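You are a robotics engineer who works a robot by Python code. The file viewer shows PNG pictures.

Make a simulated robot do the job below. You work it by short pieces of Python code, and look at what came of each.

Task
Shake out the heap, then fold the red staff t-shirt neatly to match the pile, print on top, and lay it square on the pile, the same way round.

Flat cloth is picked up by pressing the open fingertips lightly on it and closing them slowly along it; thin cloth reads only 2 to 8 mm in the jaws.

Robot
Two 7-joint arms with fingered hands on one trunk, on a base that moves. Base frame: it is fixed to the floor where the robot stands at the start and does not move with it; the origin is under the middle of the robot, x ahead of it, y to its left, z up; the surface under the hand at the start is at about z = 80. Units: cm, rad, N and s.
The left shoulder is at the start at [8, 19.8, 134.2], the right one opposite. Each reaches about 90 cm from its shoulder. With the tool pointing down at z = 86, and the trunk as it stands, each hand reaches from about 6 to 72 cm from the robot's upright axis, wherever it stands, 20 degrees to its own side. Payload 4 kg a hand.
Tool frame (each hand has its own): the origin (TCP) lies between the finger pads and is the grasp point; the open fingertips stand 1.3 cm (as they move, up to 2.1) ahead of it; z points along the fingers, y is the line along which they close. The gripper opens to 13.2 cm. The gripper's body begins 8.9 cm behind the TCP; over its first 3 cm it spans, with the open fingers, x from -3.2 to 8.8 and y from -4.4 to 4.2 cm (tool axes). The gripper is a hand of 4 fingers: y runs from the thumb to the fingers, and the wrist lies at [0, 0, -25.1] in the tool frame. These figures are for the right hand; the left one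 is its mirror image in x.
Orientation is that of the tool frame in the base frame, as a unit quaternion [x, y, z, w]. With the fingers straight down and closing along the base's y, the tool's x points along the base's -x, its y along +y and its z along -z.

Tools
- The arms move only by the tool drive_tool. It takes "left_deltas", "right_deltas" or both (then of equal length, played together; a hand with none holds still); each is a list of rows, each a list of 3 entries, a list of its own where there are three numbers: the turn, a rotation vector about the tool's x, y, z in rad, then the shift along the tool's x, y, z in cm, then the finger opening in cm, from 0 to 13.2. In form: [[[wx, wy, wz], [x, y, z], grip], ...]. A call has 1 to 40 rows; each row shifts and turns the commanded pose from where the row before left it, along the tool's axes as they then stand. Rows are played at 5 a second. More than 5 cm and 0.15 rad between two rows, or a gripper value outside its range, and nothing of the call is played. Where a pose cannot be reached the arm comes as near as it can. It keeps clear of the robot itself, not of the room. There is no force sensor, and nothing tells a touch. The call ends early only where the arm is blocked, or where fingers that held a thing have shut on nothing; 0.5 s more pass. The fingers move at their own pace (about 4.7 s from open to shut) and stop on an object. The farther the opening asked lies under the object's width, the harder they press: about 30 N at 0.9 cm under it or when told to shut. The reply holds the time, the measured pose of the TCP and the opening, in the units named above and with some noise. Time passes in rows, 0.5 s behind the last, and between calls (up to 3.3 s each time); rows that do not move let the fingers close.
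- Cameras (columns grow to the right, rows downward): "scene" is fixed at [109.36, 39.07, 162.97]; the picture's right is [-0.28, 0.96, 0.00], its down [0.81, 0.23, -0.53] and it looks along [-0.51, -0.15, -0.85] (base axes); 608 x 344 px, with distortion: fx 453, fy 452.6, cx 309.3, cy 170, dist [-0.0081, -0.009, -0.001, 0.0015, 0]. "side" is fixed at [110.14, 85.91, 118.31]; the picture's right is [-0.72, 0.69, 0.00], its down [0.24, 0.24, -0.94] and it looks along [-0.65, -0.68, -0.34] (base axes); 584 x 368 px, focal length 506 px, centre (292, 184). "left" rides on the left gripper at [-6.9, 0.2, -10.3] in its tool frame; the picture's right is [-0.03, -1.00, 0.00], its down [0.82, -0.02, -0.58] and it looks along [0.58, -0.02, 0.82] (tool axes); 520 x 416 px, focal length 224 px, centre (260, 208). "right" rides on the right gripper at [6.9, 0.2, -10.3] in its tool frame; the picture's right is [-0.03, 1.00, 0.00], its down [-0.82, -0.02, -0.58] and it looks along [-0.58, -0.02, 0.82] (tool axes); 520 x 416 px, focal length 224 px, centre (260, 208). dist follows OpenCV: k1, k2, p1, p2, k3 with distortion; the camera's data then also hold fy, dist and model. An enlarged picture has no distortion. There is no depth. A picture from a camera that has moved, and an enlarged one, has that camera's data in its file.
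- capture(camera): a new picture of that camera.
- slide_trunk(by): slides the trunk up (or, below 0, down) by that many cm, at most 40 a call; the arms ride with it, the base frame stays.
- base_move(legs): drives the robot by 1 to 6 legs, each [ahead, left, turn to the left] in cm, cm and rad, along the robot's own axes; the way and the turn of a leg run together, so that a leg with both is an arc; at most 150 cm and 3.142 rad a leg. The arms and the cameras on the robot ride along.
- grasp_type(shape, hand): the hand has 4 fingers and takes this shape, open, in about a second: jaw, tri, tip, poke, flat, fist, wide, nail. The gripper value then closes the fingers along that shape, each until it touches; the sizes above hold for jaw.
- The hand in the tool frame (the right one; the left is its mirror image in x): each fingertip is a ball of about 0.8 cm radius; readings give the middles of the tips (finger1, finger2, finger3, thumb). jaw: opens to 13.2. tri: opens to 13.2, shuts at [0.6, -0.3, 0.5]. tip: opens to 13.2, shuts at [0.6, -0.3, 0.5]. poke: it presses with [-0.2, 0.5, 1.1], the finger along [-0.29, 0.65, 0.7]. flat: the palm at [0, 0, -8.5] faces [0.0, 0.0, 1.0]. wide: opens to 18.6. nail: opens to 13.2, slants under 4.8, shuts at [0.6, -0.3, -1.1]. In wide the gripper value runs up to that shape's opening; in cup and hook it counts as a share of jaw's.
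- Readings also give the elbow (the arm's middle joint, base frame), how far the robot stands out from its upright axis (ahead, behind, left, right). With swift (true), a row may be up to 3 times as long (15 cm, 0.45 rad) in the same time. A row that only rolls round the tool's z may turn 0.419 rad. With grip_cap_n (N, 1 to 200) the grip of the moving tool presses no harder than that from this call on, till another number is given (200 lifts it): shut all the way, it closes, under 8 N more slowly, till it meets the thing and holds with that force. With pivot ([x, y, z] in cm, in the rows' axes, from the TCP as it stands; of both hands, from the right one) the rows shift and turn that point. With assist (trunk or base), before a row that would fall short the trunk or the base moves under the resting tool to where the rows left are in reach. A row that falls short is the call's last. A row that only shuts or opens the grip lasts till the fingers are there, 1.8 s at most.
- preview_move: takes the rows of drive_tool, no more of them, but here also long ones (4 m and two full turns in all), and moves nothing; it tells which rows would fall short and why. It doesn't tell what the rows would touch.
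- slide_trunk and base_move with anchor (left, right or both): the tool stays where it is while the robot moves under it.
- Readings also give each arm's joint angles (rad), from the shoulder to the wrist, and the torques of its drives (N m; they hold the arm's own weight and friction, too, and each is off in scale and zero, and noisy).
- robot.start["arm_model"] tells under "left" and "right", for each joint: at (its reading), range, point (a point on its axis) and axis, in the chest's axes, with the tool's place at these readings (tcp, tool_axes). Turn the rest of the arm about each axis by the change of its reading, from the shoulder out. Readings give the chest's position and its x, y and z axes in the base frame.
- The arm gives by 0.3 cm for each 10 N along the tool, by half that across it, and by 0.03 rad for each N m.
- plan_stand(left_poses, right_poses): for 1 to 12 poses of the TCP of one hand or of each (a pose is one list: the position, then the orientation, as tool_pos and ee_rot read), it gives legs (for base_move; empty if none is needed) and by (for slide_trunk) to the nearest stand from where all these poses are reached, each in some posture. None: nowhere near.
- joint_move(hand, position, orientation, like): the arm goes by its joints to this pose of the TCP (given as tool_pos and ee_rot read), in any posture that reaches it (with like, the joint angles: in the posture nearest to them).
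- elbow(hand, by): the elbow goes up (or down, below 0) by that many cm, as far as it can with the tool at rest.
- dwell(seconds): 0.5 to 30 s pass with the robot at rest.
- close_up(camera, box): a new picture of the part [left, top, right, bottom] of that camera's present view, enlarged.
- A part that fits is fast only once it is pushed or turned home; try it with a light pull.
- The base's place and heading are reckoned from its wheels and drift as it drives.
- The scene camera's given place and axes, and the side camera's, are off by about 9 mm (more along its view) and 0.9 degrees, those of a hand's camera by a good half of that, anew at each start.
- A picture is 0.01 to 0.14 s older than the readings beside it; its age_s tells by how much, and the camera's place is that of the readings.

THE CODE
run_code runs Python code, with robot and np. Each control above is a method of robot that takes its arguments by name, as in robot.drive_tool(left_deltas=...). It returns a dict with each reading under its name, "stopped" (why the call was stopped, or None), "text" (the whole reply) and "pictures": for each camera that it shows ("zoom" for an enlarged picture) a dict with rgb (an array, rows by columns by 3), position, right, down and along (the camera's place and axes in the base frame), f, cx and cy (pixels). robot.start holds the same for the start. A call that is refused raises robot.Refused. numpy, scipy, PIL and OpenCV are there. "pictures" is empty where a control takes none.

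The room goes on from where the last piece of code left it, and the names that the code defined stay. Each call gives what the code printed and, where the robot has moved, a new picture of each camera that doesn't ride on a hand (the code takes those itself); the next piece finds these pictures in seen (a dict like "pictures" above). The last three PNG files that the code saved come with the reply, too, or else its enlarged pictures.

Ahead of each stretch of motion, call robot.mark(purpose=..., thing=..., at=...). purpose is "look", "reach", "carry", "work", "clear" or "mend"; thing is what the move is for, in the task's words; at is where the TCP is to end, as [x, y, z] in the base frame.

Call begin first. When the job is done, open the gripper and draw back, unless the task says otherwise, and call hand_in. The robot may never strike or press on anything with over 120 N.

Request:
begin()

```text
The code runs in /workdir/runs/start0.
t: 0.0
left_tool_pos: [34.55, 40.17, 99.85]
left_ee_rot: [0.001, 1.0, 0.0, -0.001]
left_width: 13.19
left_shape: jaw
left_fingertips: [[-1.83, 7.37, 0.49], [1.76, 7.37, 0.53], [1.78, -7.42, 0.54], [-1.7, -7.45, 0.45]]
left_joint angles: [0.658, -0.733, 1.663, 1.11, 1.218, -2.777, 2.129]
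left_joint torques: [-0.36, 8.17, 17.31, 5.71, -0.02, 0.19, -0.1]
left_elbow: [11.5, 22.4, 114.6]
right_tool_pos: [62.02, -0.45, 99.84]
right_ee_rot: [0.0, 1.0, 0.0, -0.001]
right_width: 13.19
right_shape: jaw
right_fingertips: [[1.79, 7.4, 0.53], [-1.8, 7.39, 0.51], [-1.75, -7.37, 0.51], [1.83, -7.43, 0.5]]
right_joint angles: [-0.342, 0.693, 0.426, 0.831, 2.124, 2.543, 0.897]
right_joint torques: [-0.65, 18.36, 12.8, 6.22, 0.03, -0.08, -0.21]
right_elbow: [33.8, -10.5, 117.2]
trunk travel left (down, up): [-75.1, 8.9]
robot x, y, heading: [-0.11, 0.06, 0.0]
stands out: [68.0, 28.0, 48.0, 28.0]
chest position: [0.31, 0.13, 134.18]
chest axes: [[1.0, 0.0, -0.0023], [0.0, 1.0, -0.001], [0.0023, 0.001, 1.0]]
at 0 s; pictures: scene, side
```

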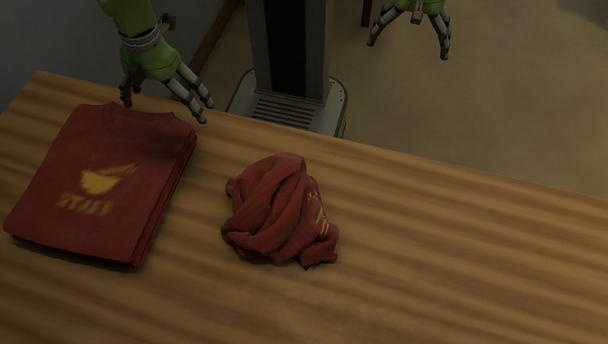

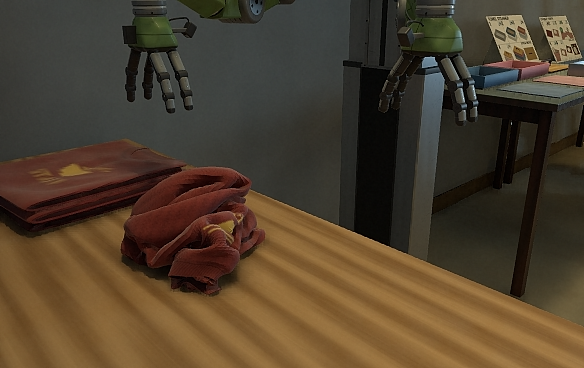

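```python
import numpy as np, cv2, json
from PIL import Image
print(robot.start.keys())
print(robot.start['arm_model'])
def save(p,name,scale=1,gain=1.0):
    im=p['rgb'] if isinstance(p,dict) else p
    im=np.clip(im.astype(float)*gain,0,255).astype(np.uint8)
    if scale!=1: im=cv2.resize(im,None,fx=scale,fy=scale,interpolation=cv2.INTER_CUBIC)
    Image.fromarray(im).save(name)
r=robot.capture(camera='left'); L0=r['pictures']['left']; save(L0,'l.png',2,1.3)
r=robot.capture(camera='right'); R0=r['pictures']['right']; save(R0,'r.png',2,1.3)
r=robot.close_up(camera='scene',box=[0,60,380,300]); Z=r['pictures']['zoom']; save(Z,'z.png',1,1.5)
print({k:v for k,v in Z.items() if k!='rgb'},Z['rgb'].shape)
print({k:v for k,v in robot.start['pictures']['scene'].items() if k!='rgb'})
print({k:v for k,v in R0.items() if k!='rgb'})
```

```text
dict_keys(['stopped', 'text', 't', 'left_tool_pos', 'left_ee_rot', 'left_width', 'left_shape', 'left_fingertips', 'left_joint angles', 'left_joint torques', 'left_elbow', 'right_tool_pos', 'right_ee_rot', 'right_width', 'right_shape', 'right_fingertips', 'right_joint angles', 'right_joint torques', 'right_elbow', 'trunk travel left (down, up)', 'robot x, y, heading', 'stands out', 'chest position', 'chest axes', 'pictures', 'arm_model'])
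{'left': {'at': [0.65781, -0.73321, 1.6626, 1.10985, 1.21807, -2.77682, 2.1293], 'range': [[-1.8675, 1.8675], [-1.15192, 2.16421], [-0.45379, 1.65806], [0.03491, 2.56563], [-2.86234, 2.86234], [-2.86234, 2.86234], [-3.00197, 3.00197]], 'point': [[7.67, 19.62, 10.06], [7.69, 19.62, 0.05], [-1.17, 12.76, -12.46], [11.2, 22.32, -19.58], [19.38, 28.64, -18.36], [34.0, 39.95, -8.95], [34.03, 39.96, -15.95]], 'axis': [[-0.0023, -0.001, 1.0], [0.6114, -0.7913, 0.0006], [0.6114, -0.7913, 0.0006], [0.6114, -0.7913, 0.0006], [-0.705, -0.5451, -0.4536], [-0.4617, -0.7344, 0.4975], [-0.0036, -0.0014, 1.0]], 'slides': [False, False, False, False, False, False, False], 'tcp': [34.09, 39.98, -34.08], 'tool_axes': [[-1.0, 0.0014, -0.0036], [0.0014, 1.0, 0.0014], [0.0036, 0.0014, -1.0]]}, 'right': {'at': [-0.34278, 0.69272, 0.42586, 0.8313, 2.12424, 2.54242, 0.8964], 'range': [[-1.8675, 1.8675], [-1.15192, 2.16421], [-0.45379, 1.65806], [0.03491, 2.56563], [-2.86234, 2.86234], [-2.86234, 2.86234], [-3.00197, 3.00197]], 'point': [[7.67, -19.89, 10.02], [7.69, -19.88, 0.01], [17.82, -16.26, -12.88], [33.54, -10.65, -16.94], [43.34, -7.15, -16.64], [61.47, -0.68, -8.91], [61.5, -0.67, -15.91]], 'axis': [[0.0023, 0.001, -1.0], [0.3362, -0.9418, -0.0001], [0.3362, -0.9418, -0.0001], [0.3362, -0.9418, -0.0001], [0.874, 0.3119, 0.3725], [0.5426, 0.677, -0.4973], [0.0035, 0.0015, -1.0]], 'slides': [False, False, False, False, False, False, False], 'tcp': [61.56, -0.64, -34.05], 'tool_axes': [[-1.0, 0.0003, -0.0035], [0.0003, 1.0, 0.0015], [0.0035, 0.0015, -1.0]]}}
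{'position': array([109.36,  39.07, 162.97]), 'right': array([-0.2759,  0.9612,  0.    ]), 'down': array([ 0.8128,  0.2333, -0.5338]), 'along': array([-0.5131, -0.1473, -0.8456]), 'f': 645.8, 'cx': 447.0, 'cy': 157.8, 'age_s': 0.111} (346, 608, 3)
{'position': array([109.36,  39.07, 162.97]), 'right': array([-0.2759,  0.9612,  0.    ]), 'down': array([ 0.8128,  0.2333, -0.5338]), 'along': array([-0.5131, -0.1473, -0.8456]), 'f': 453.0, 'cx': 309.3, 'cy': 170.0, 'fy': 452.6, 'dist': array([-0.0081, -0.009 , -0.001 ,  0.0015,  0.    ]), 'model': 'radial', 'age_s': 0.111}
{'position': array([ 55.13,  -0.2 , 110.24]), 'right': array([ 0.0262,  0.9997, -0.0013]), 'down': array([ 0.8169, -0.0207,  0.5765]), 'along': array([ 0.5762, -0.0161, -0.8172]), 'f': 224.4, 'cx': 260.0, 'cy': 208.0, 'age_s': 0.117}
at 0 s; pictures: l.png, r.png, z.png
```

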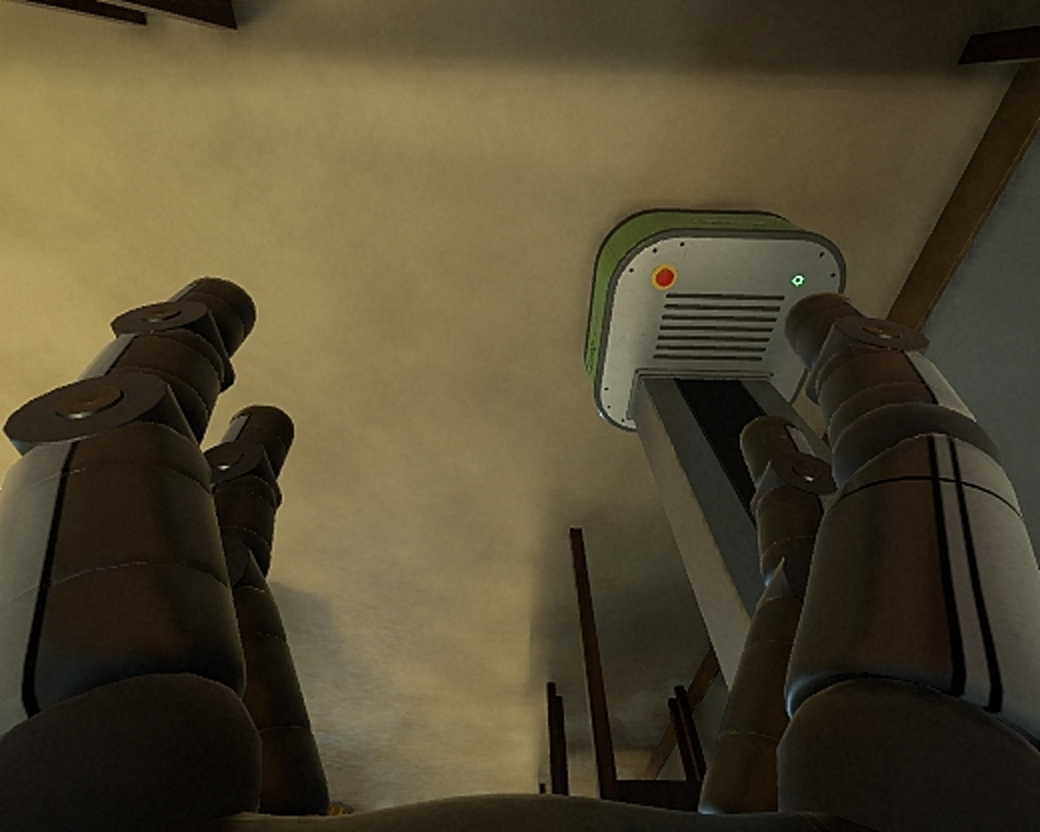

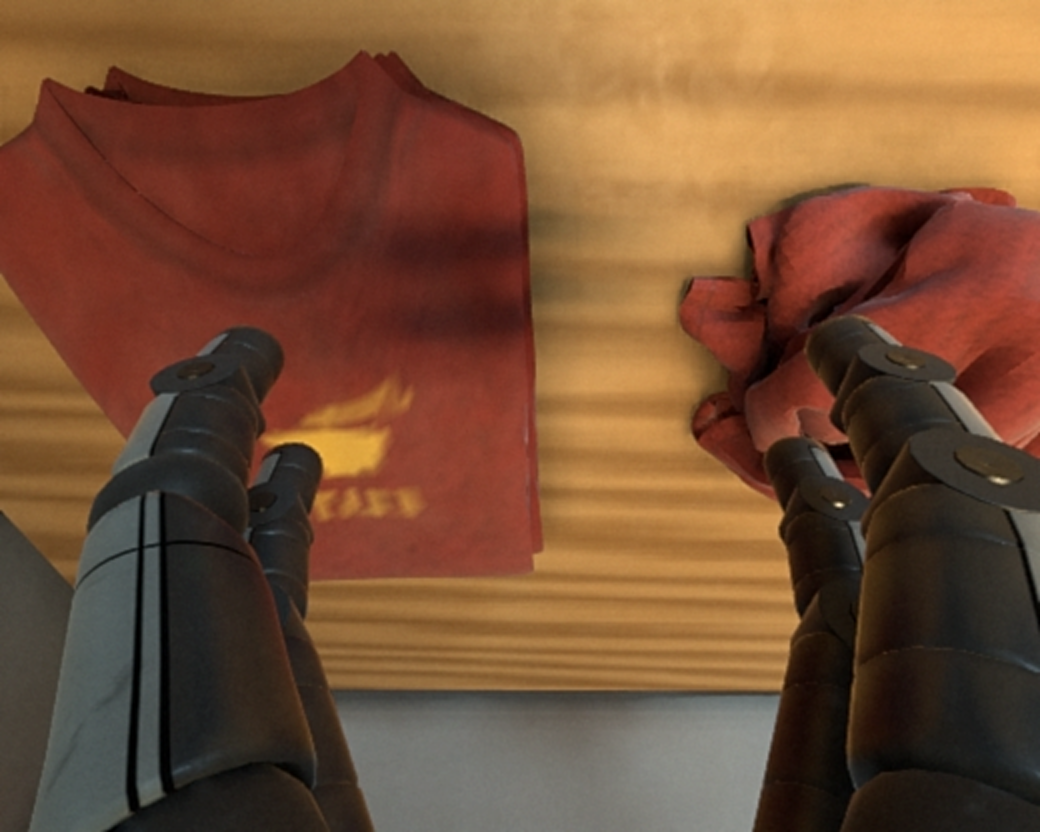

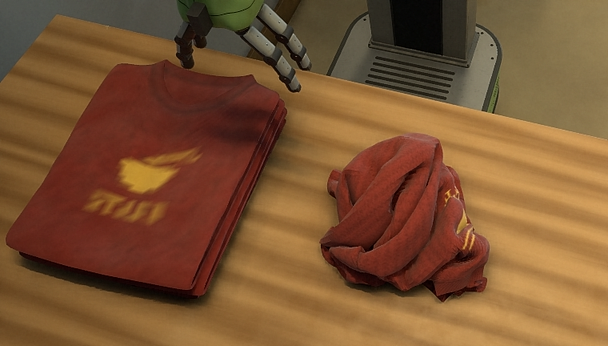

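```python
from scipy.spatial.transform import Rotation as Rot
def proj(c,P):
    P=np.asarray(P,float); d=P-c['position']
    x=d@c['right']; y=d@c['down']; z=d@c['along']
    x=x/z; y=y/z
    if 'dist' in c:
        k1,k2,p1,p2,k3=c['dist']; r2=x*x+y*y; f=1+k1*r2+k2*r2**2+k3*r2**3
        x,y=x*f+2*p1*x*y+p2*(r2+2*x*x), y*f+p1*(r2+2*y*y)+2*p2*x*y
    u=c['cx']+c['f']*x; v=c['cy']+c.get('fy',c['f'])*y
    u=np.where(z>0,u,-1e4)
    return np.stack([u,v],-1)
def ray(c,u,v):
    x=(u-c['cx'])/c['f']; y=(v-c['cy'])/c.get('fy',c['f'])
    if 'dist' in c:
        q=cv2.undistortPoints(np.array([[[x,y]]],float),np.eye(3),np.array(c['dist']))[0,0]; x,y=q
    d=x*c['right']+y*c['down']+c['along']; return d/np.linalg.norm(d)
def onz(c,u,v,z=80):
    d=ray(c,u,v); return c['position']+d*(z-c['position'][2])/d[2]
def tri(*obs):
    A=np.zeros((3,3)); b=np.zeros(3)
    for c,u,v in obs:
        d=ray(c,u,v); M=np.eye(3)-np.outer(d,d); A+=M; b+=M@c['position']
    p=np.linalg.solve(A,b)
    return p,[np.linalg.norm(np.cross(p-c['position'],ray(c,u,v))) for c,u,v in obs]
def ortho(c,z=80,xr=(30,125),yr=(-45,90),s=8,gain=1.5,grid=True):
    # rows: x increasing downward (robot at top); columns: y increasing rightward
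    xs=np.arange(xr[0],xr[1],1/s); ys=np.arange(yr[0],yr[1],1/s)
    X,Y=np.meshgrid(xs,ys,indexing='ij')
    uv=proj(c,np.stack([X,Y,np.full_like(X,z)],-1)).astype(np.float32)
    im=cv2.remap(c['rgb'],uv[...,0],uv[...,1],cv2.INTER_CUBIC)
    im=np.clip(im*float(gain),0,255).astype(np.uint8).copy()
    if grid:
        ov=im.copy()
        for x in range(int(np.ceil(xr[0]/10))*10,int(xr[1])+1,10):
            r=int((x-xr[0])*s); cv2.line(ov,(0,r),(im.shape[1],r),(255,255,255),1); cv2.putText(im,str(x),(2,r-2),0,0.45,(0,255,255),1);cv2.putText(ov,str(x),(2,r-2),0,0.45,(0,255,255),1)
        for y in range(int(np.ceil(yr[0]/10))*10,int(yr[1])+1,10):
            r=int((y-yr[0])*s); cv2.line(ov,(r,0),(r,im.shape[0]),(255,255,255),1); cv2.putText(im,str(y),(r+2,12),0,0.45,(0,255,255),1);cv2.putText(ov,str(y),(r+2,12),0,0.45,(0,255,255),1)
        im=cv2.addWeighted(im,0.7,ov,0.3,0)
    return im
S0=robot.start['pictures']['scene']; D0=robot.start['pictures']['side']
save(ortho(S0),'o.png')
r=robot.close_up(camera='scene',box=[200,140,360,280]); Z1=r['pictures']['zoom']; save(Z1,'z1.png',2,1.7)
r=robot.close_up(camera='side',box=[100,150,290,300]); Z2=r['pictures']['zoom']; save(Z2,'z2.png',2,1.7)
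```

```text
at 0 s; pictures: o.png, z1.png, z2.png
```

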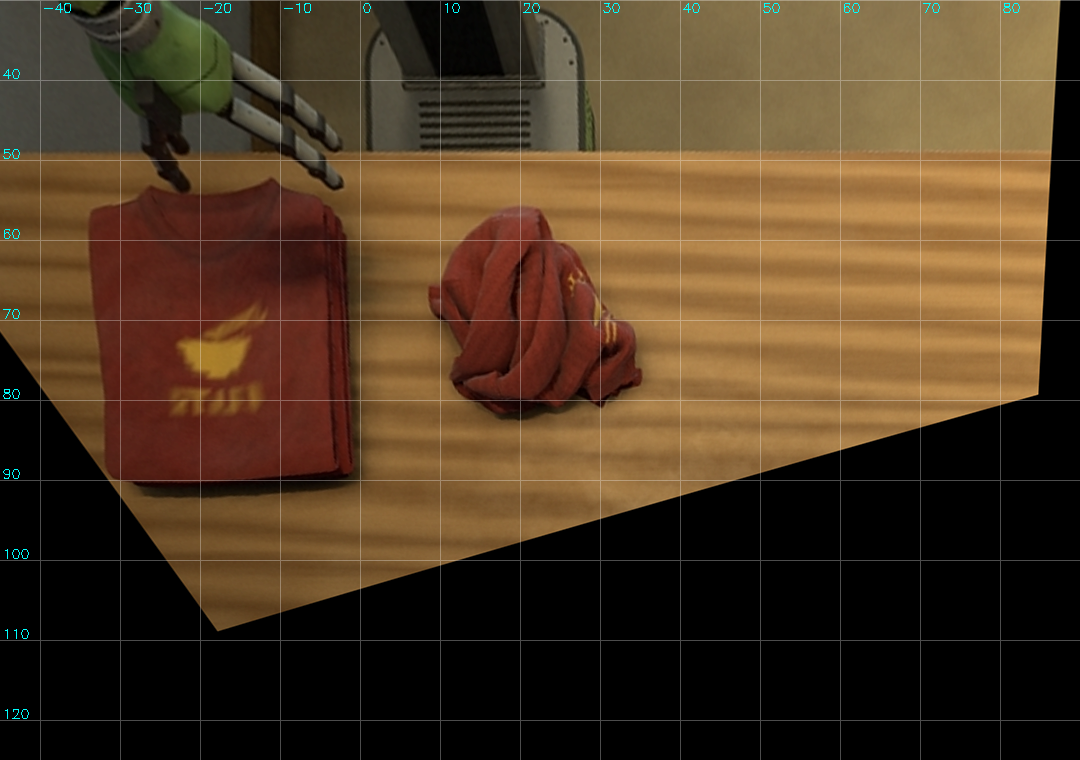

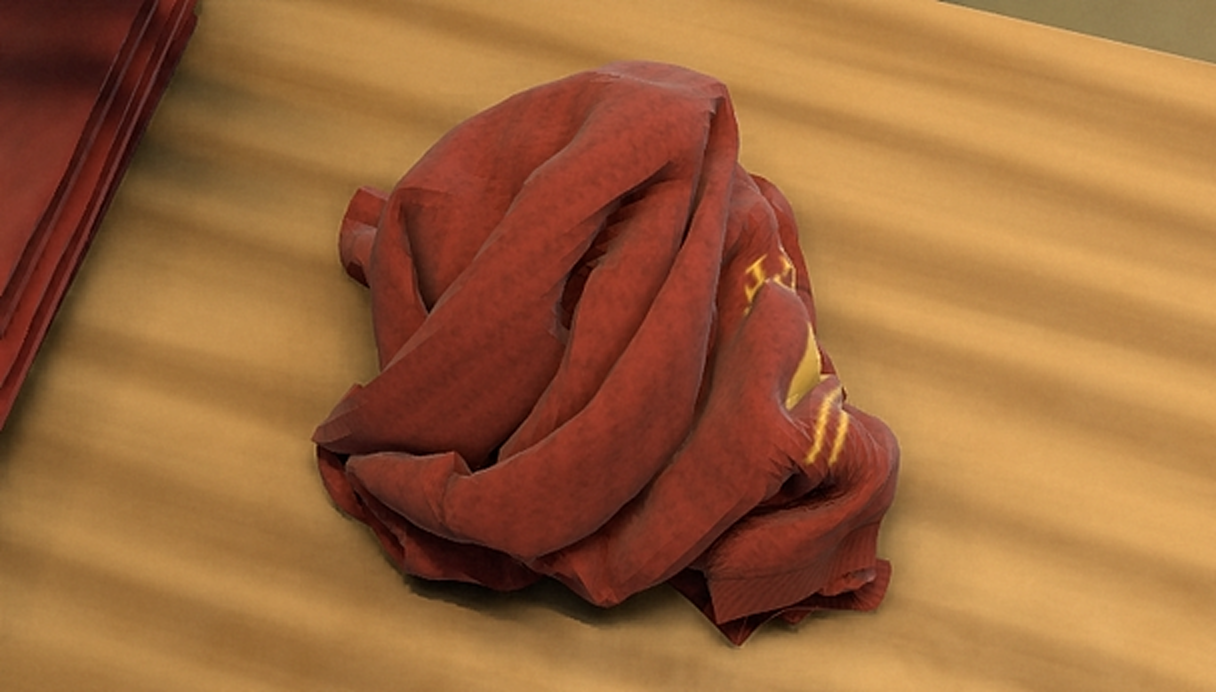

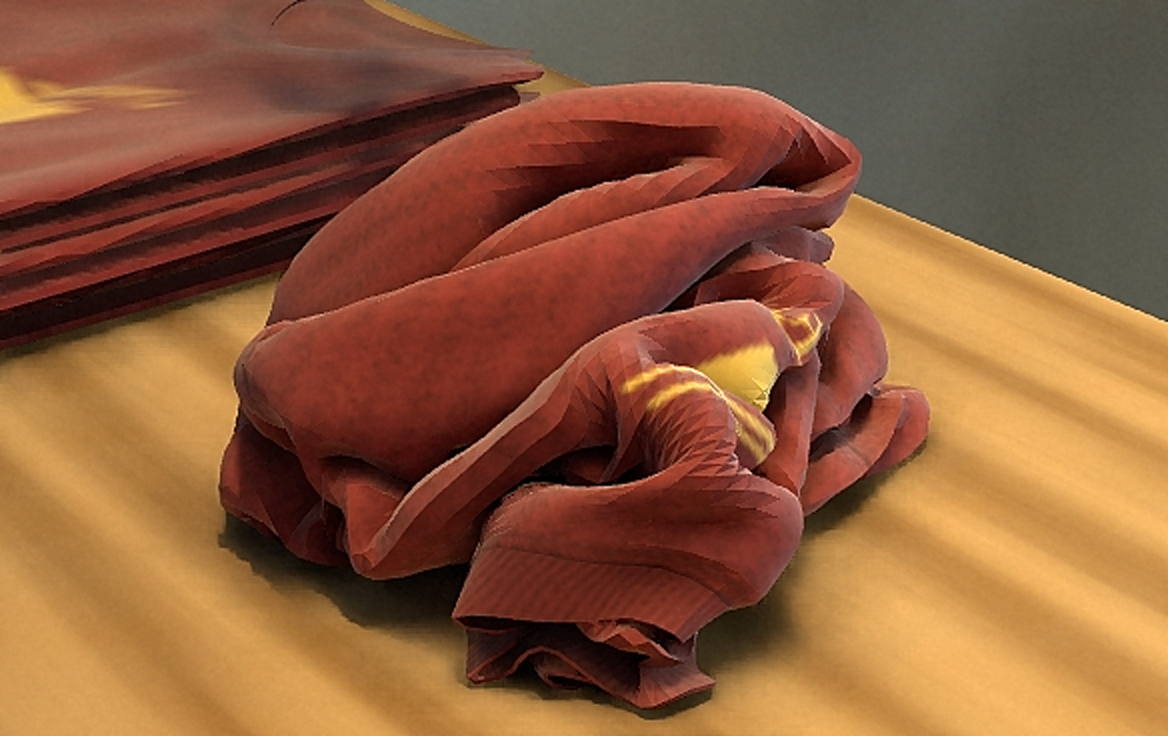

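```python
r=robot.close_up(camera='scene',box=[0,90,220,280]); Z3=r['pictures']['zoom']; save(Z3,'z1.png',2,1.7)
r=robot.close_up(camera='side',box=[0,120,200,250]); Z4=r['pictures']['zoom']; save(Z4,'z2.png',2,1.9)
save(ortho(R0,xr=(40,150),yr=(-70,70),s=7,gain=1.1),'o.png')
for u,v in [(170,345),(380,347),(0,257),(38,292)]: print(onz(R0,u,v))
for u,v in [(38,70),(0,115),(607,198),(300,127)]: print(onz(S0,u,v))
for u,v in [(583,323),(252,191)]: print(onz(D0,u,v))
```

```text
[124.39421158 -28.16061051  80.        ]
[127.07054875  32.98546598  80.        ]
[ 86.87858925 -51.88164381  80.        ]
[ 98.26797605 -51.23846973  80.        ]
[ 49.22349564 -49.81212367  80.        ]
[ 64.48053427 -50.01730594  80.        ]
[48.56606117 86.31405572 80.        ]
[48.33576249 19.3207381  80.        ]
[45.92563207 72.39815453 80.        ]
[45.76082721  6.66412781 80.        ]
at 0 s; pictures: z1.png, z2.png, o.png
```

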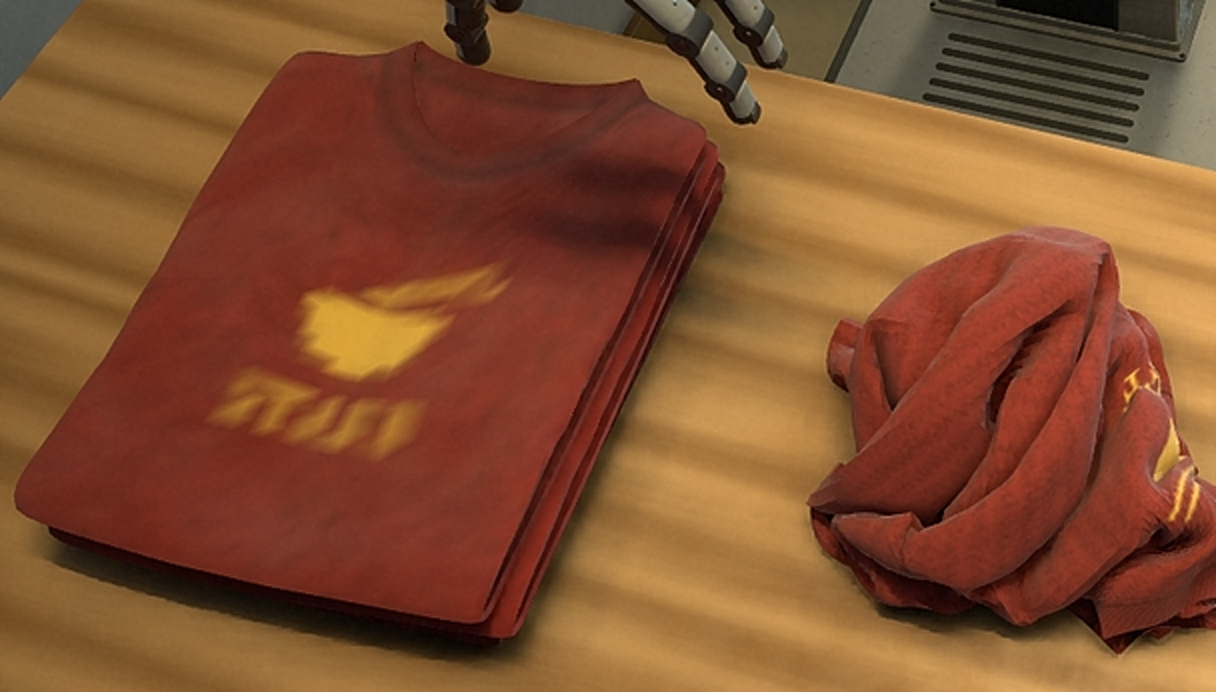

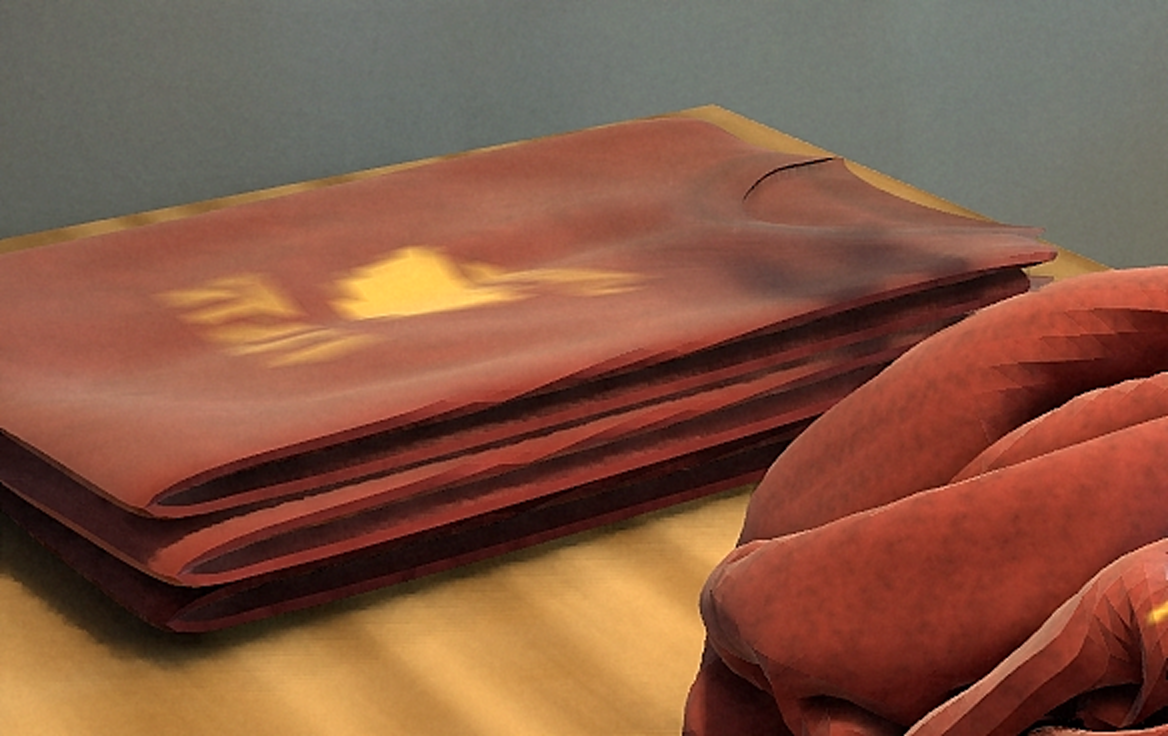

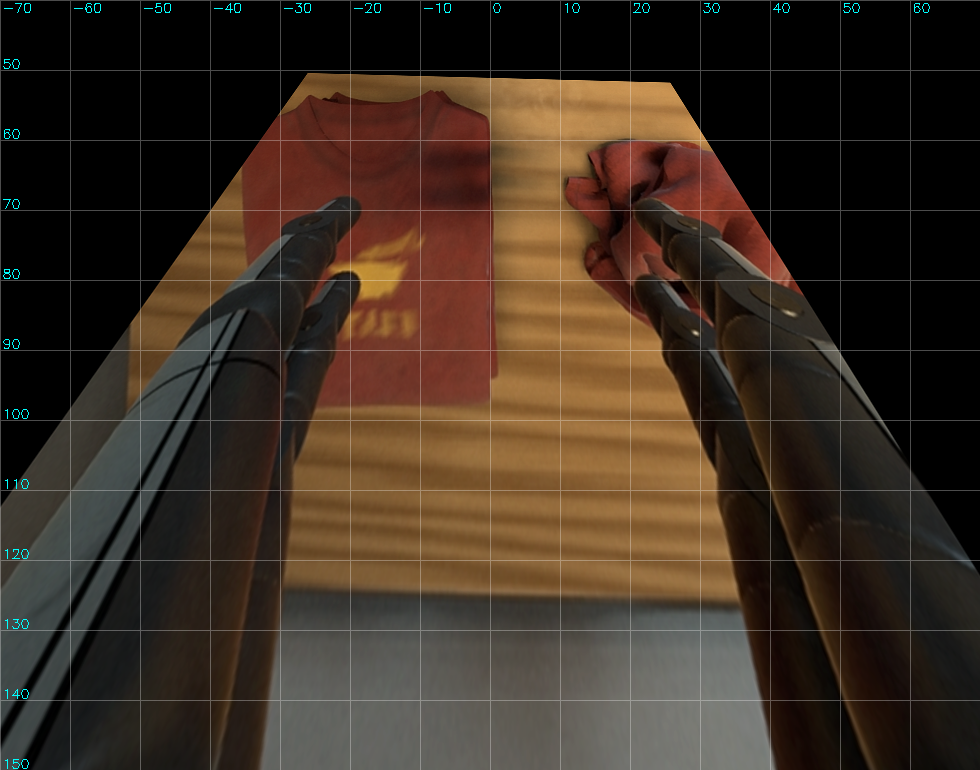

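```python
pts={'farL':[(Z3,485,620),(Z4,150,508),(R0,534,570)],
'colL':[(Z3,638,80),(Z4,1043,230),(R0,364,52)],
'colR':[(Z3,417,42),(Z4,840,157),(R0,47,78)],
'shL':[(Z3,703,128),(Z4,1055,256),(R0,519,135)]}
for k,o in pts.items():
    o=[(c,u/2,v/2) for c,u,v in o]
    print(k,np.round(tri(*o)[0],1),np.round(tri(*o)[1],2),'| scene+R',np.round(tri(o[0],o[2])[0],1),'| scene+side',np.round(tri(o[0],o[1])[0],1))
for z in (84,85,86):
    print(z,[np.round(onz(Z3,u/2,v/2,z)[:2],1) for u,v in [(485,620),(18,505),(638,80),(417,42),(703,128),(297,54)]])
# fingertips seen by the fixed cameras
def tips(r,h):
    R=Rot.from_quat(r[h+'_ee_rot']).as_matrix(); return np.array(r[h+'_tool_pos'])+np.array(r[h+'_fingertips'])@R.T
ims=[]
for c in (S0,D0):
    im=cv2.resize(np.clip(c['rgb']*1.8,0,255).astype(np.uint8),None,fx=3,fy=3,interpolation=cv2.INTER_CUBIC)
    for h in ('left','right'):
        for u,v in proj(c,tips(robot.start,h)): cv2.circle(im,(int(u*3+1),int(v*3+1)),3,(255,0,255),-1)
    ims.append(im[:450,200:1600])
save(np.vstack(ims),'o.png')
```

```text
farL [89.1  0.2 85.8] [0.85 0.82 0.12] | scene+R [89.8  0.  85.2] | scene+side [89.2  0.5 86.1]
colL [53.9 -7.6 84.7] [1.54 0.87 0.83] | scene+R [53.4 -8.6 82.1] | scene+side [54.5 -7.6 85. ]
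colR [ 54.4 -22.7  84.4] [1.7  1.2  0.88] | scene+R [ 53.5 -26.   80. ] | scene+side [ 55.3 -22.1  85.1]
shL [57.3 -1.1 86.1] [1.62 0.64 1.13] | scene+R [57.3 -1.4 85. ] | scene+side [57.6 -1.6 86. ]
84 [array([89.5, -0.7]), array([ 90.6, -27.4]), array([55. , -8.4]), array([ 56.1, -23.2]), array([57.4, -2.9]), array([ 59. , -29.9])]
85 [array([89.8, -0.2]), array([ 90.8, -26.6]), array([55.7, -7.8]), array([ 56.7, -22.4]), array([58.1, -2.4]), array([ 59.7, -29.1])]
86 [array([90. ,  0.3]), array([ 91. , -25.7]), array([56.4, -7.2]), array([ 57.4, -21.6]), array([58.7, -1.9]), array([ 60.3, -28.2])]
at 0 s; pictures: o.png
```

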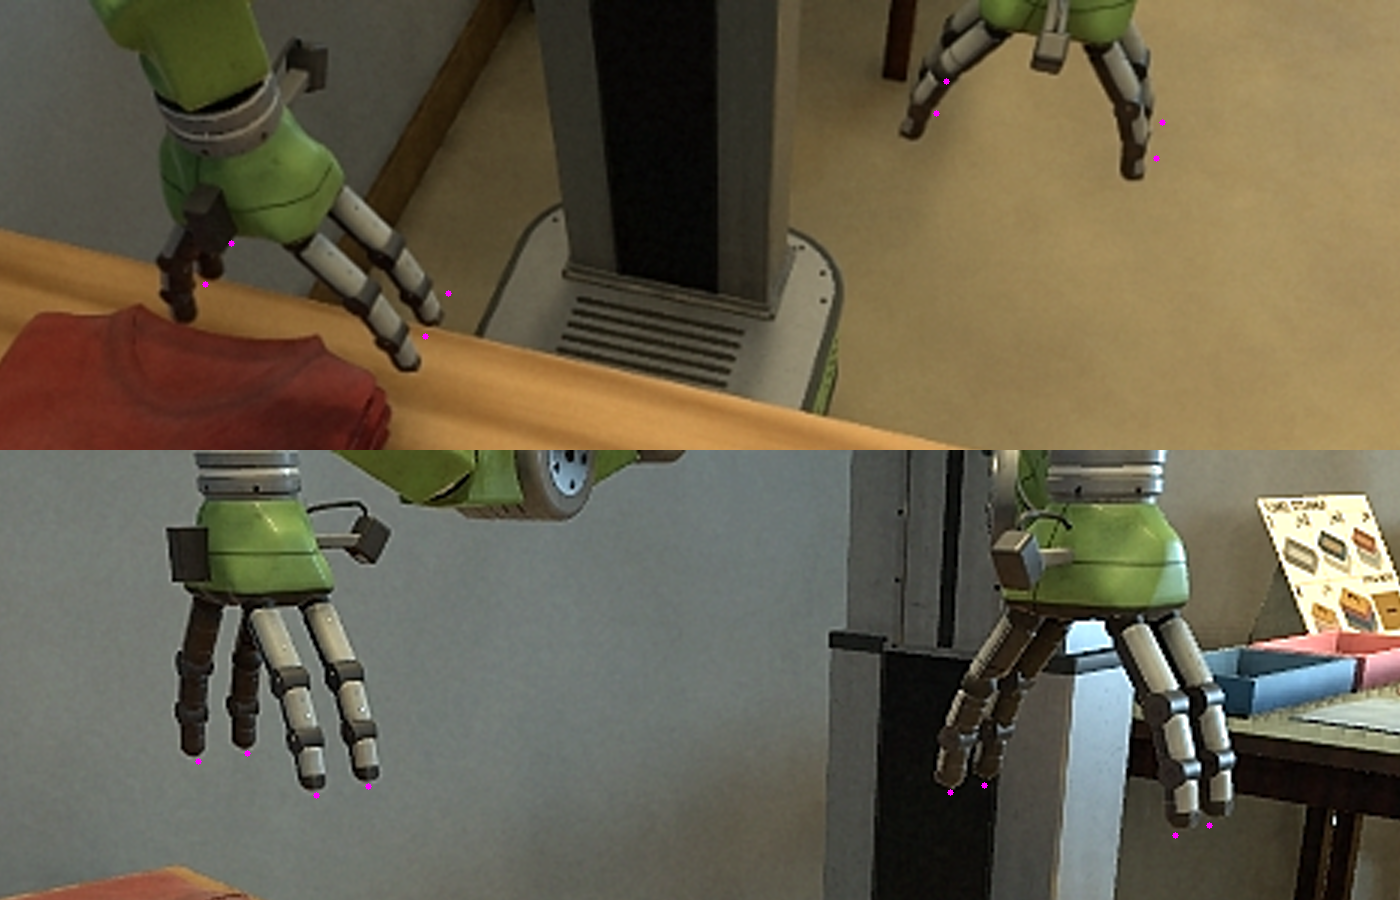

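```python
def zoom(cam,box): return robot.close_up(camera=cam,box=box)['pictures']['zoom']
CZ={}
CZ['sR']=zoom('scene',[105,65,225,133]); CZ['sL']=zoom('scene',[350,5,470,73])
CZ['dR']=zoom('side',[110,60,210,123]); CZ['dL']=zoom('side',[370,70,490,146])
def g(p,gain=2.0): return np.clip(p['rgb']*float(gain),0,255).astype(np.uint8)
print([CZ[k]['rgb'].shape for k in CZ])
save(np.hstack([g(CZ['sR'],2.5),g(CZ['sL'],2.5)]),'z1.png'); save(np.hstack([g(CZ['dR']),g(CZ['dL'])]),'z2.png')
for k in CZ: print(k,np.round(proj(CZ[k],tips(robot.start,'right' if k[1]=='R' else 'left'))), CZ[k]['f'])
```

```text
[(346, 608, 3), (346, 608, 3), (368, 584, 3), (368, 584, 3)]
sR [[561. 165.]
 [523. 238.]
 [152. 151.]
 [195.  81.]] 2279.3
sL [[515. 241.]
 [525. 180.]
 [162. 111.]
 [144. 165.]] 2295.0
dR [[462. 303.]
 [362. 320.]
 [131. 253.]
 [226. 239.]] 2952.3
dL [[429. 281.]
 [483. 265.]
 [121. 201.]
 [ 65. 212.]] 2447.9
at 0 s; pictures: z1.png, z2.png
```

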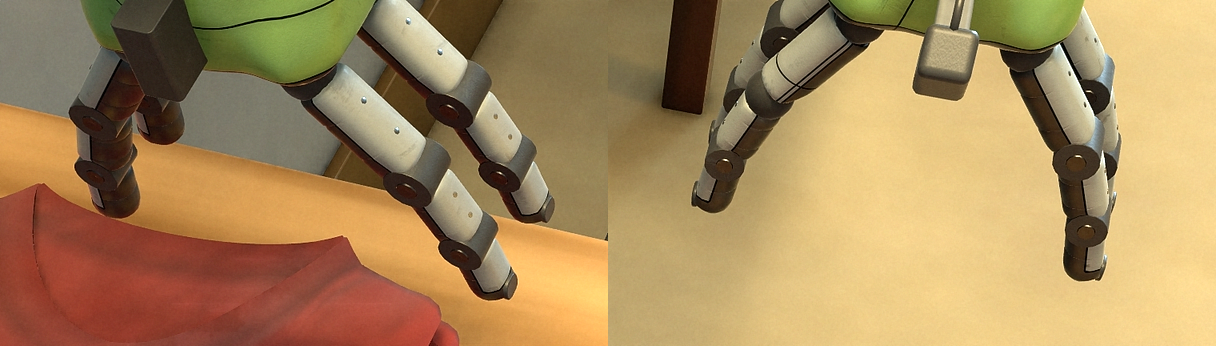

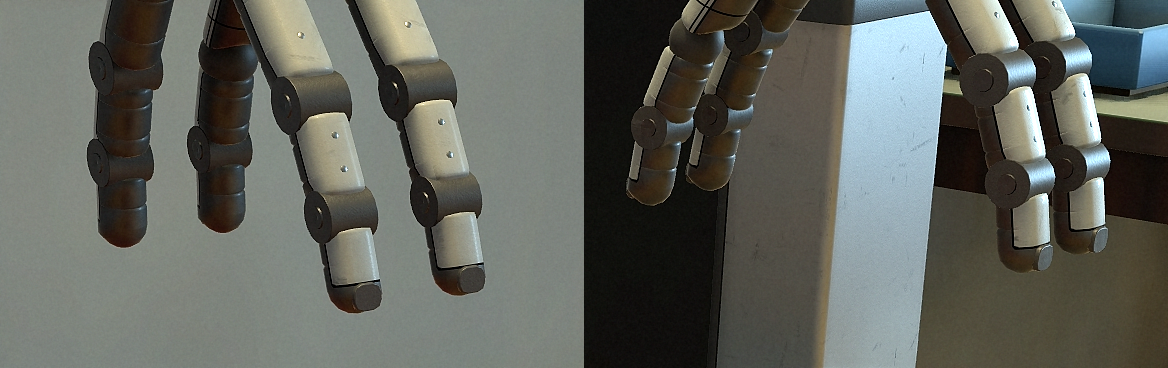

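```python
from scipy.optimize import least_squares
TR=tips(robot.start,'right'); TL=tips(robot.start,'left')
known=[('scene',CZ['sR'],TR[0],527,201),('scene',CZ['sR'],TR[1],490,276),('scene',CZ['sR'],TR[2],117,195),('scene',CZ['sR'],TR[3],161,122),
('scene',CZ['sL'],TL[0],477,260),('scene',CZ['sL'],TL[3],104,193),
('side',CZ['dR'],TR[0],457,270),('side',CZ['dR'],TR[1],352,288),('side',CZ['dR'],TR[2],122,223),('side',CZ['dR'],TR[3],221,210),
('side',CZ['dL'],TL[0],437,250),('side',CZ['dL'],TL[1],494,232),('side',CZ['dL'],TL[2],125,170),('side',CZ['dL'],TL[3],67,184)]
free=[[('scene',Z3,485/2,620/2),('side',Z4,150/2,508/2),('right',R0,534/2,570/2)],
[('scene',Z3,638/2,80/2),('side',Z4,1043/2,230/2),('right',R0,364/2,52/2)],
[('scene',Z3,417/2,42/2),('side',Z4,840/2,157/2),('right',R0,47/2,78/2)],
[('scene',Z3,703/2,128/2),('side',Z4,1055/2,256/2),('right',R0,519/2,135/2)],
[('scene',S0,38,70),('side',Z4,712/2,104/2)],
[('scene',Z1,718/2,624/2),('side',Z2,454/2,617/2)],
[('scene',Z1,738/2,646/2),('side',Z2,468/2,685/2)],
[('scene',Z1,878/2,610/2),('side',Z2,712/2,694/2)],
[('scene',Z1,607/2,604/2),('side',Z2,362/2,572/2)],
]
CAL={'scene':np.zeros(6),'side':np.zeros(6),'right':np.zeros(6),'left':np.zeros(6)}
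def fix(c,name,cal=None):
    p=(cal or CAL)[name]; c=dict(c)
    A=np.array([c['right'],c['down'],c['along']]).T
    c['position']=c['position']+A@p[:3]
    A=A@Rot.from_rotvec(p[3:]).as_matrix()
    c['right'],c['down'],c['along']=A.T
    return c
def calib(names=('scene','side','right')):
    def res(x):
        cal={n:x[6*i:6*i+6] for i,n in enumerate(names)}; P=x[6*len(names):].reshape(-1,3); o=[]
        for n in names:
            k=0.6 if n in('left','right') else 1
            o+=list(cal[n][:3]/np.array([.5,.5,.9])/k)+list(cal[n][3:]/0.01/k)
        for n,c,X,u,v in known:
            o+=list((proj(fix(c,n,cal),X)-[u,v])/c['f']/0.0012)
        for X,ob in zip(P,free):
            for n,c,u,v in ob: o+=list((proj(fix(c,n,cal),X)-[u,v])/c['f']/(0.002 if n in('scene','side') else 0.005))
        o.append((P[4][2]-80)/0.3)
        return np.array(o)
    x0=np.concatenate([np.zeros(6*len(names))]+[tri(*[(c,u,v) for n,c,u,v in ob])[0] for ob in free])
    s=least_squares(res,x0,loss='soft_l1')
    for i,n in enumerate(names): CAL[n]=s.x[6*i:6*i+6]
    return s.x[6*len(names):].reshape(-1,3),s.fun
P,f=calib(); np.set_printoptions(precision=2,suppress=True,linewidth=160)
print({k:np.round(v,4).tolist() for k,v in CAL.items()}); print(P); print(f)
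Sc=fix(S0,'scene'); Dc=fix(D0,'side')
for u,v in [(38,70),(0,115),(607,198),(300,127)]: print(onz(Sc,u,v))
for u,v in [(583,323),(252,191)]: print(onz(Dc,u,v))
for u,v in [(170,345),(380,347),(0,257),(38,292)]: print(onz(fix(R0,'right'),u,v))
for z in (84,85,86):
    print(z,[np.round(onz(fix(Z3,'scene'),u/2,v/2,z)[:2],1) for u,v in [(485,620),(18,505),(638,80),(417,42),(703,128),(297,54)]])
```

```text
{'scene': [0.1972, -0.7724, -0.1365, 0.0037, 0.01, 0.0148], 'side': [0.0697, 0.3535, 0.8188, -0.0061, -0.0011, 0.0035], 'right': [-0.4869, -0.2395, 0.3691, 0.0091, -0.0009, -0.0076], 'left': [0.0, 0.0, 0.0, 0.0, 0.0, 0.0]}
[[ 88.08  -0.08  85.25]
 [ 53.02  -7.74  84.2 ]
 [ 53.65 -22.54  84.18]
 [ 56.28  -1.01  85.54]
 [ 46.17 -49.58  79.98]
 [ 79.84  30.02  82.09]
 [ 79.97  30.78  80.33]
 [ 75.42  35.52  80.07]
 [ 80.21  25.65  81.92]]
[ 0.39 -1.54 -0.15  0.37  1.    1.48  0.14  0.71  0.91 -0.61 -0.11  0.35 -1.62 -0.8   0.68  1.52 -0.15 -1.27  0.33  0.25  0.09 -0.25 -0.02 -0.74 -0.46  0.07
 -0.82  0.53  0.52 -0.91 -0.34  0.61  0.63  0.16  0.11  0.33 -0.88 -0.07  0.26 -0.2  -0.73  0.37  0.04  0.34  0.59 -0.7  -0.5  -0.11 -0.4  -0.32  1.16 -1.23
 -0.24  0.39 -0.09 -0.24  0.11 -0.17  0.5   0.09 -0.44  0.05 -0.13 -0.    2.82  0.54  1.64 -0.67 -0.91  0.4  -0.07  0.15  0.16 -0.17 -0.06  0.09  0.08 -0.04
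 -0.34  0.6   0.47 -0.21  0.93 -8.14 -1.48  0.46 -0.32  0.57  0.48 -0.21 -0.06]
[ 46.13 -49.58  80.  ]
[ 61.56 -50.    80.  ]
[47.97 87.81 80.  ]
[46.51 20.23 80.  ]
[47.46 72.43 80.  ]
[47.48  8.76 80.  ]
[122.15 -27.55  80.  ]
[123.69  31.39  80.  ]
[ 86.39 -51.52  80.  ]
[ 97.44 -50.64  80.  ]
84 [array([87.7, -0.6]), array([ 88.3, -27.6]), array([52.8, -7.9]), array([ 53.5, -22.8]), array([55.3, -2.4]), array([ 56.4, -29.7])]
85 [array([88. , -0.1]), array([ 88.6, -26.8]), array([53.5, -7.3]), array([ 54.2, -22. ]), array([55.9, -1.9]), array([ 57.1, -28.8])]
86 [array([88.3,  0.4]), array([ 88.8, -25.9]), array([54.2, -6.7]), array([ 54.9, -21.2]), array([56.6, -1.4]), array([ 57.7, -28. ])]
at 0 s; pictures: none, as the robot has not moved
```

```python
def hline(c,u,v):
    d=ray(c,u,v); return c['position'][:2],d[:2]/np.linalg.norm(d[:2])
def inter(a,b):
    t=np.linalg.solve(np.array([a[1],-b[1]]).T,b[0]-a[0]); return a[0]+t[0]*a[1]
print('col FR',inter(hline(Sc,250,50),hline(Dc,342,150)),'FL',inter(hline(Sc,325,50),hline(Dc,415,150)),'BL',inter(hline(Sc,332,50),hline(Dc,438,150)))
AM=robot.start['arm_model']
def fk(h,q):
    m=AM[h]; R=np.eye(3); t=np.zeros(3); ax=[];pt=[]
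    for i in range(7):
        a=np.array(m['axis'][i]); a=a/np.linalg.norm(a); p=np.array(m['point'][i])
        ax.append(R@a); pt.append(R@p+t)
        Ri=Rot.from_rotvec(a*(q[i]-m['at'][i])).as_matrix()
        t=R@(p-Ri@p)+t; R=R@Ri
    return R@np.array(m['tcp'])+t, R@np.array(m['tool_axes']).T, np.array(ax), np.array(pt)
def ik(h,p,Rd,q0,it=80):
    lo,hi=np.array(AM[h]['range']).T; q=np.clip(np.array(q0,float),lo,hi)
    for _ in range(it):
        x,R,ax,pt=fk(h,q)
        e=np.concatenate([p-x,25*Rot.from_matrix(Rd@R.T).as_rotvec()])
        if np.linalg.norm(e)<0.05: break
        J=np.vstack([np.cross(ax,x-pt).T,25*ax.T])
        w=np.ones(7)
        for k in range(3):
            Jw=J*w; dq=w*(Jw.T@np.linalg.solve(Jw@Jw.T+1.0*np.eye(6),e))
            bad=((q<=lo+1e-6)&(dq<0))|((q>=hi-1e-6)&(dq>0))
            if not bad.any(): break
            w[bad]=0
        n=np.abs(dq).max(); q=np.clip(q+dq*min(1,0.3/max(n,1e-9)),lo,hi)
    return q,np.linalg.norm(e)
def TRm(z,y):
    z=np.array(z,float); z/=np.linalg.norm(z); y=np.array(y,float); y=y-z*(y@z); y/=np.linalg.norm(y)
    return np.array([np.cross(y,z),y,z]).T
DOWN=TRm([0,0,-1],[0,1,0])
def Rz(d): return Rot.from_euler('z',d,degrees=True).as_matrix()
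def Ry(d): return Rot.from_euler('y',d,degrees=True).as_matrix()
def Rx(d): return Rot.from_euler('x',d,degrees=True).as_matrix()
pv=robot.preview_move(right_deltas=[[[0,0.5,0],[10,0,0],13.2]]); print(pv)
r=robot.close_up(camera='scene',box=[280,210,350,280]); Z5=r['pictures']['zoom']; save(Z5,'z1.png',2,1.9)
r=robot.close_up(camera='side',box=[150,230,250,300]); Z6=r['pictures']['zoom']; save(Z6,'z2.png',2,1.9)
```

```text
col FR [ -9.54 -15.42] FL [-4.74 14.22] BL [-16.78  14.23]
{'stopped': None, 'text': 'every row is in reach\nright fingertips at the last pose, as now bent (base frame): [[50.1, 6.8, 100.4], [53.2, 6.8, 98.6], [53.2, -8.0, 98.6], [50.1, -8.0, 100.3]]', 'every row is in reach': '', 'right fingertips at the last pose, as now bent (base frame)': [[50.1, 6.8, 100.4], [53.2, 6.8, 98.6], [53.2, -8.0, 98.6], [50.1, -8.0, 100.3]], 'pictures': {}}
at 0 s; pictures: scene, side, z1.png, z2.png
```

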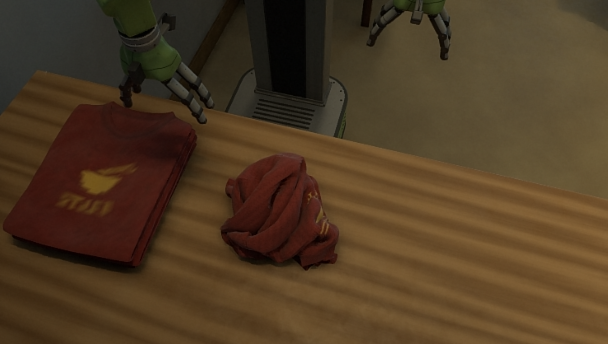

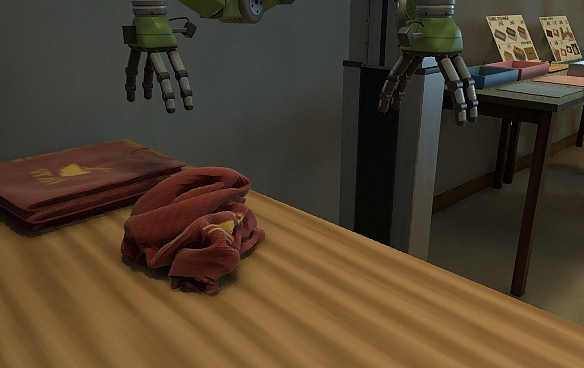

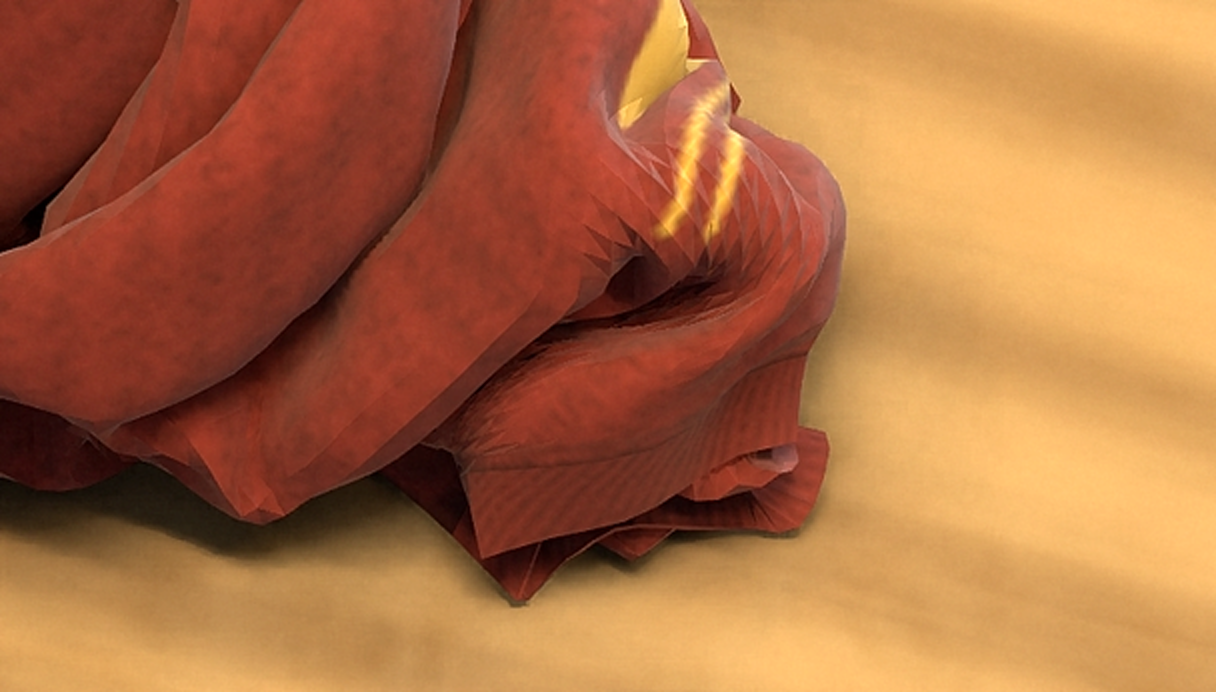

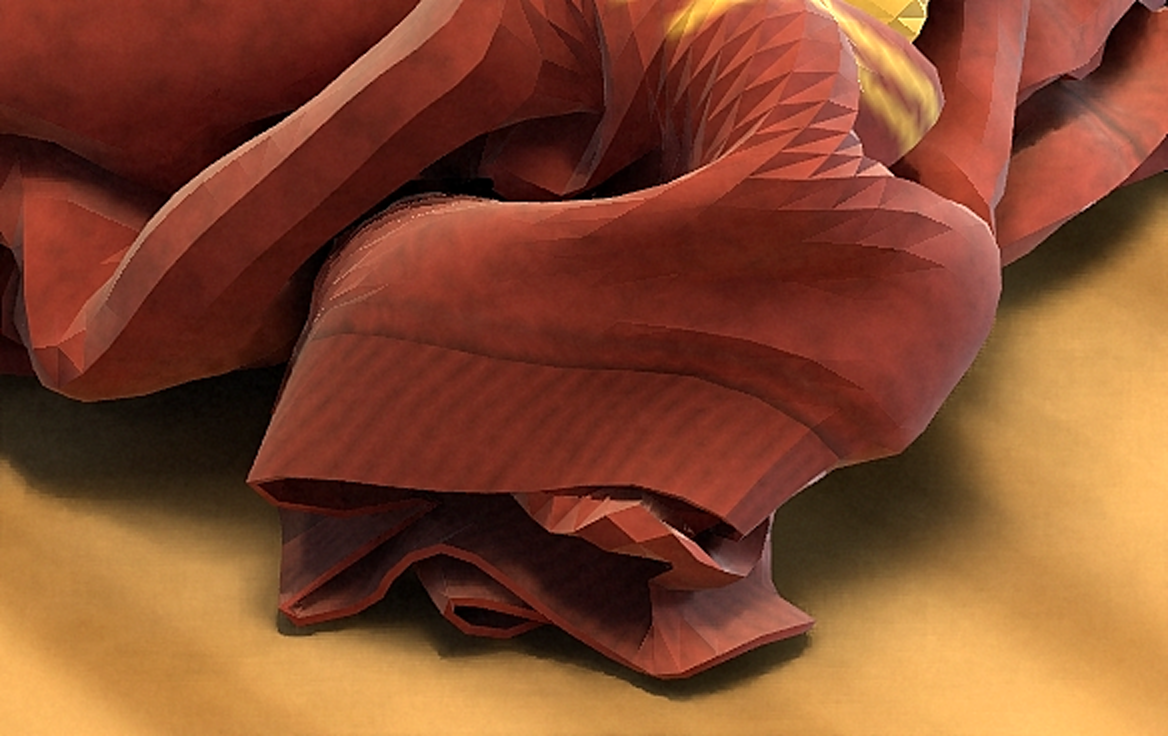

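```python
from scipy.interpolate import PchipInterpolator
from scipy.spatial.transform import RotationSpline, Slerp
ST=dict(robot.start)
def upd(r):
    for k,v in r.items():
        if k not in('pictures','text','stopped'): ST[k]=v
    return r
def pose(h): return np.array(ST[h+'_tool_pos'],float), Rot.from_quat(ST[h+'_ee_rot']).as_matrix()
GR={'left':13.2,'right':13.2}
def show(r=None):
    if r is not None and r.get('stopped'): print('STOPPED',r['stopped'])
    print('t',ST['t'],'base',ST['robot x, y, heading'],'chest z',ST['chest position'][2])
    for h in('left','right'):
        p,R=pose(h); print(h,p,'z',R[:,2],'y',R[:,1],'w',ST[h+'_width'],'q',ST[h+'_joint angles'],'elb',ST[h+'_elbow'])
def plan(paths,step=4.0,turn=0.13,nmin=None,start=None):
    """paths: {hand:[(pos,R,grip),...]} of equal length; smooth curves through the waypoints, shared timing"""
    W={}
    for h,w in paths.items():
        p0,R0_=(start[h][:2] if start else pose(h)); g0=start[h][2] if start else GR[h]
        L=[(p0,R0_,g0)]
        for p,R,g_ in w: L.append((L[-1][0] if p is None else np.array(p,float), L[-1][1] if R is None else R, L[-1][2] if g_ is None else g_))
        W[h]=L
    n=len(next(iter(W.values())))
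    st=np.broadcast_to(step,(n-1,))
    d=np.array([max([max(np.linalg.norm(L[i+1][0]-L[i][0])/st[i],Rot.from_matrix(L[i][1].T@L[i+1][1]).magnitude()/turn) for L in W.values()]+[nmin[i] if nmin else 0.5]) for i in range(n-1)])
    T=np.concatenate([[0],np.cumsum(d)]); N=int(np.ceil(T[-1]))
    swift=st.max()>5
    while True:
        ts=np.linspace(0,T[-1],N+1); out={}; ok=True
        for h,L in W.items():
            Pp=PchipInterpolator(T,np.array([l[0] for l in L]))(ts)
            Rr=Slerp(T,Rot.from_matrix(np.array([l[1] for l in L])))(ts).as_matrix()
            G=np.interp(ts,T,[l[2] for l in L]); out[h]=(Pp,Rr,G)
            if np.linalg.norm(np.diff(Pp,axis=0),axis=1).max()>(14.9 if swift else 4.95): ok=False
            if max(Rot.from_matrix(Rr[i].T@Rr[i+1]).magnitude() for i in range(N))>(0.44 if swift else 0.148): ok=False
        if ok: return out
        N+=1
def rows(tr):
    Pp,Rr,G=tr
    return [[Rot.from_matrix(Rr[i].T@Rr[i+1]).as_rotvec().tolist(),(Rr[i].T@(Pp[i+1]-Pp[i])).tolist(),float(np.clip(G[i+1],0,13.2))] for i in range(len(Pp)-1)]
def prev(pl):
    rw={h+'_deltas':rows(t) for h,t in pl.items()}; n=len(next(iter(rw.values())))
    if n>40:
        idx=np.unique(np.linspace(0,n,41).round().astype(int)); rw={h+'_deltas':rows(tuple(a[idx] for a in t)) for h,t in pl.items()}
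    t=robot.preview_move(**rw)['text']; print(n,'rows:',' | '.join(l for l in t.split('\n') if 'fingertips at' not in l)); return t.startswith('every row')
def play(pl,**kw):
    rw={h:rows(t) for h,t in pl.items()}; n=len(next(iter(rw.values())))
    for i in range(0,n,40):
        r=upd(robot.drive_tool(**{h+'_deltas':v[i:i+40] for h,v in rw.items()},**kw))
        for h in rw: GR[h]=rw[h][min(i+40,n)-1][2]
        if r['stopped']: print('STOPPED:',r['stopped']); print(r['text'][:600]); break
    return r
def cap(cam): return fix(robot.capture(camera=cam)['pictures'][cam],cam)
def zm(cam,box): return fix(zoom(cam,[int(b) for b in box]),cam)
save(ortho(fix(Z1,'scene'),z=82,xr=(60,90),yr=(15,45),s=28,gain=1.8),'o.png')
print(robot.plan_stand(right_poses=[[77,32.5,81.8,0,1,0,0]])['text'])
```

```text
legs: [[37.5, 22.5, 0.0]]
by: 0.0
at 0 s; pictures: scene, side, o.png
```

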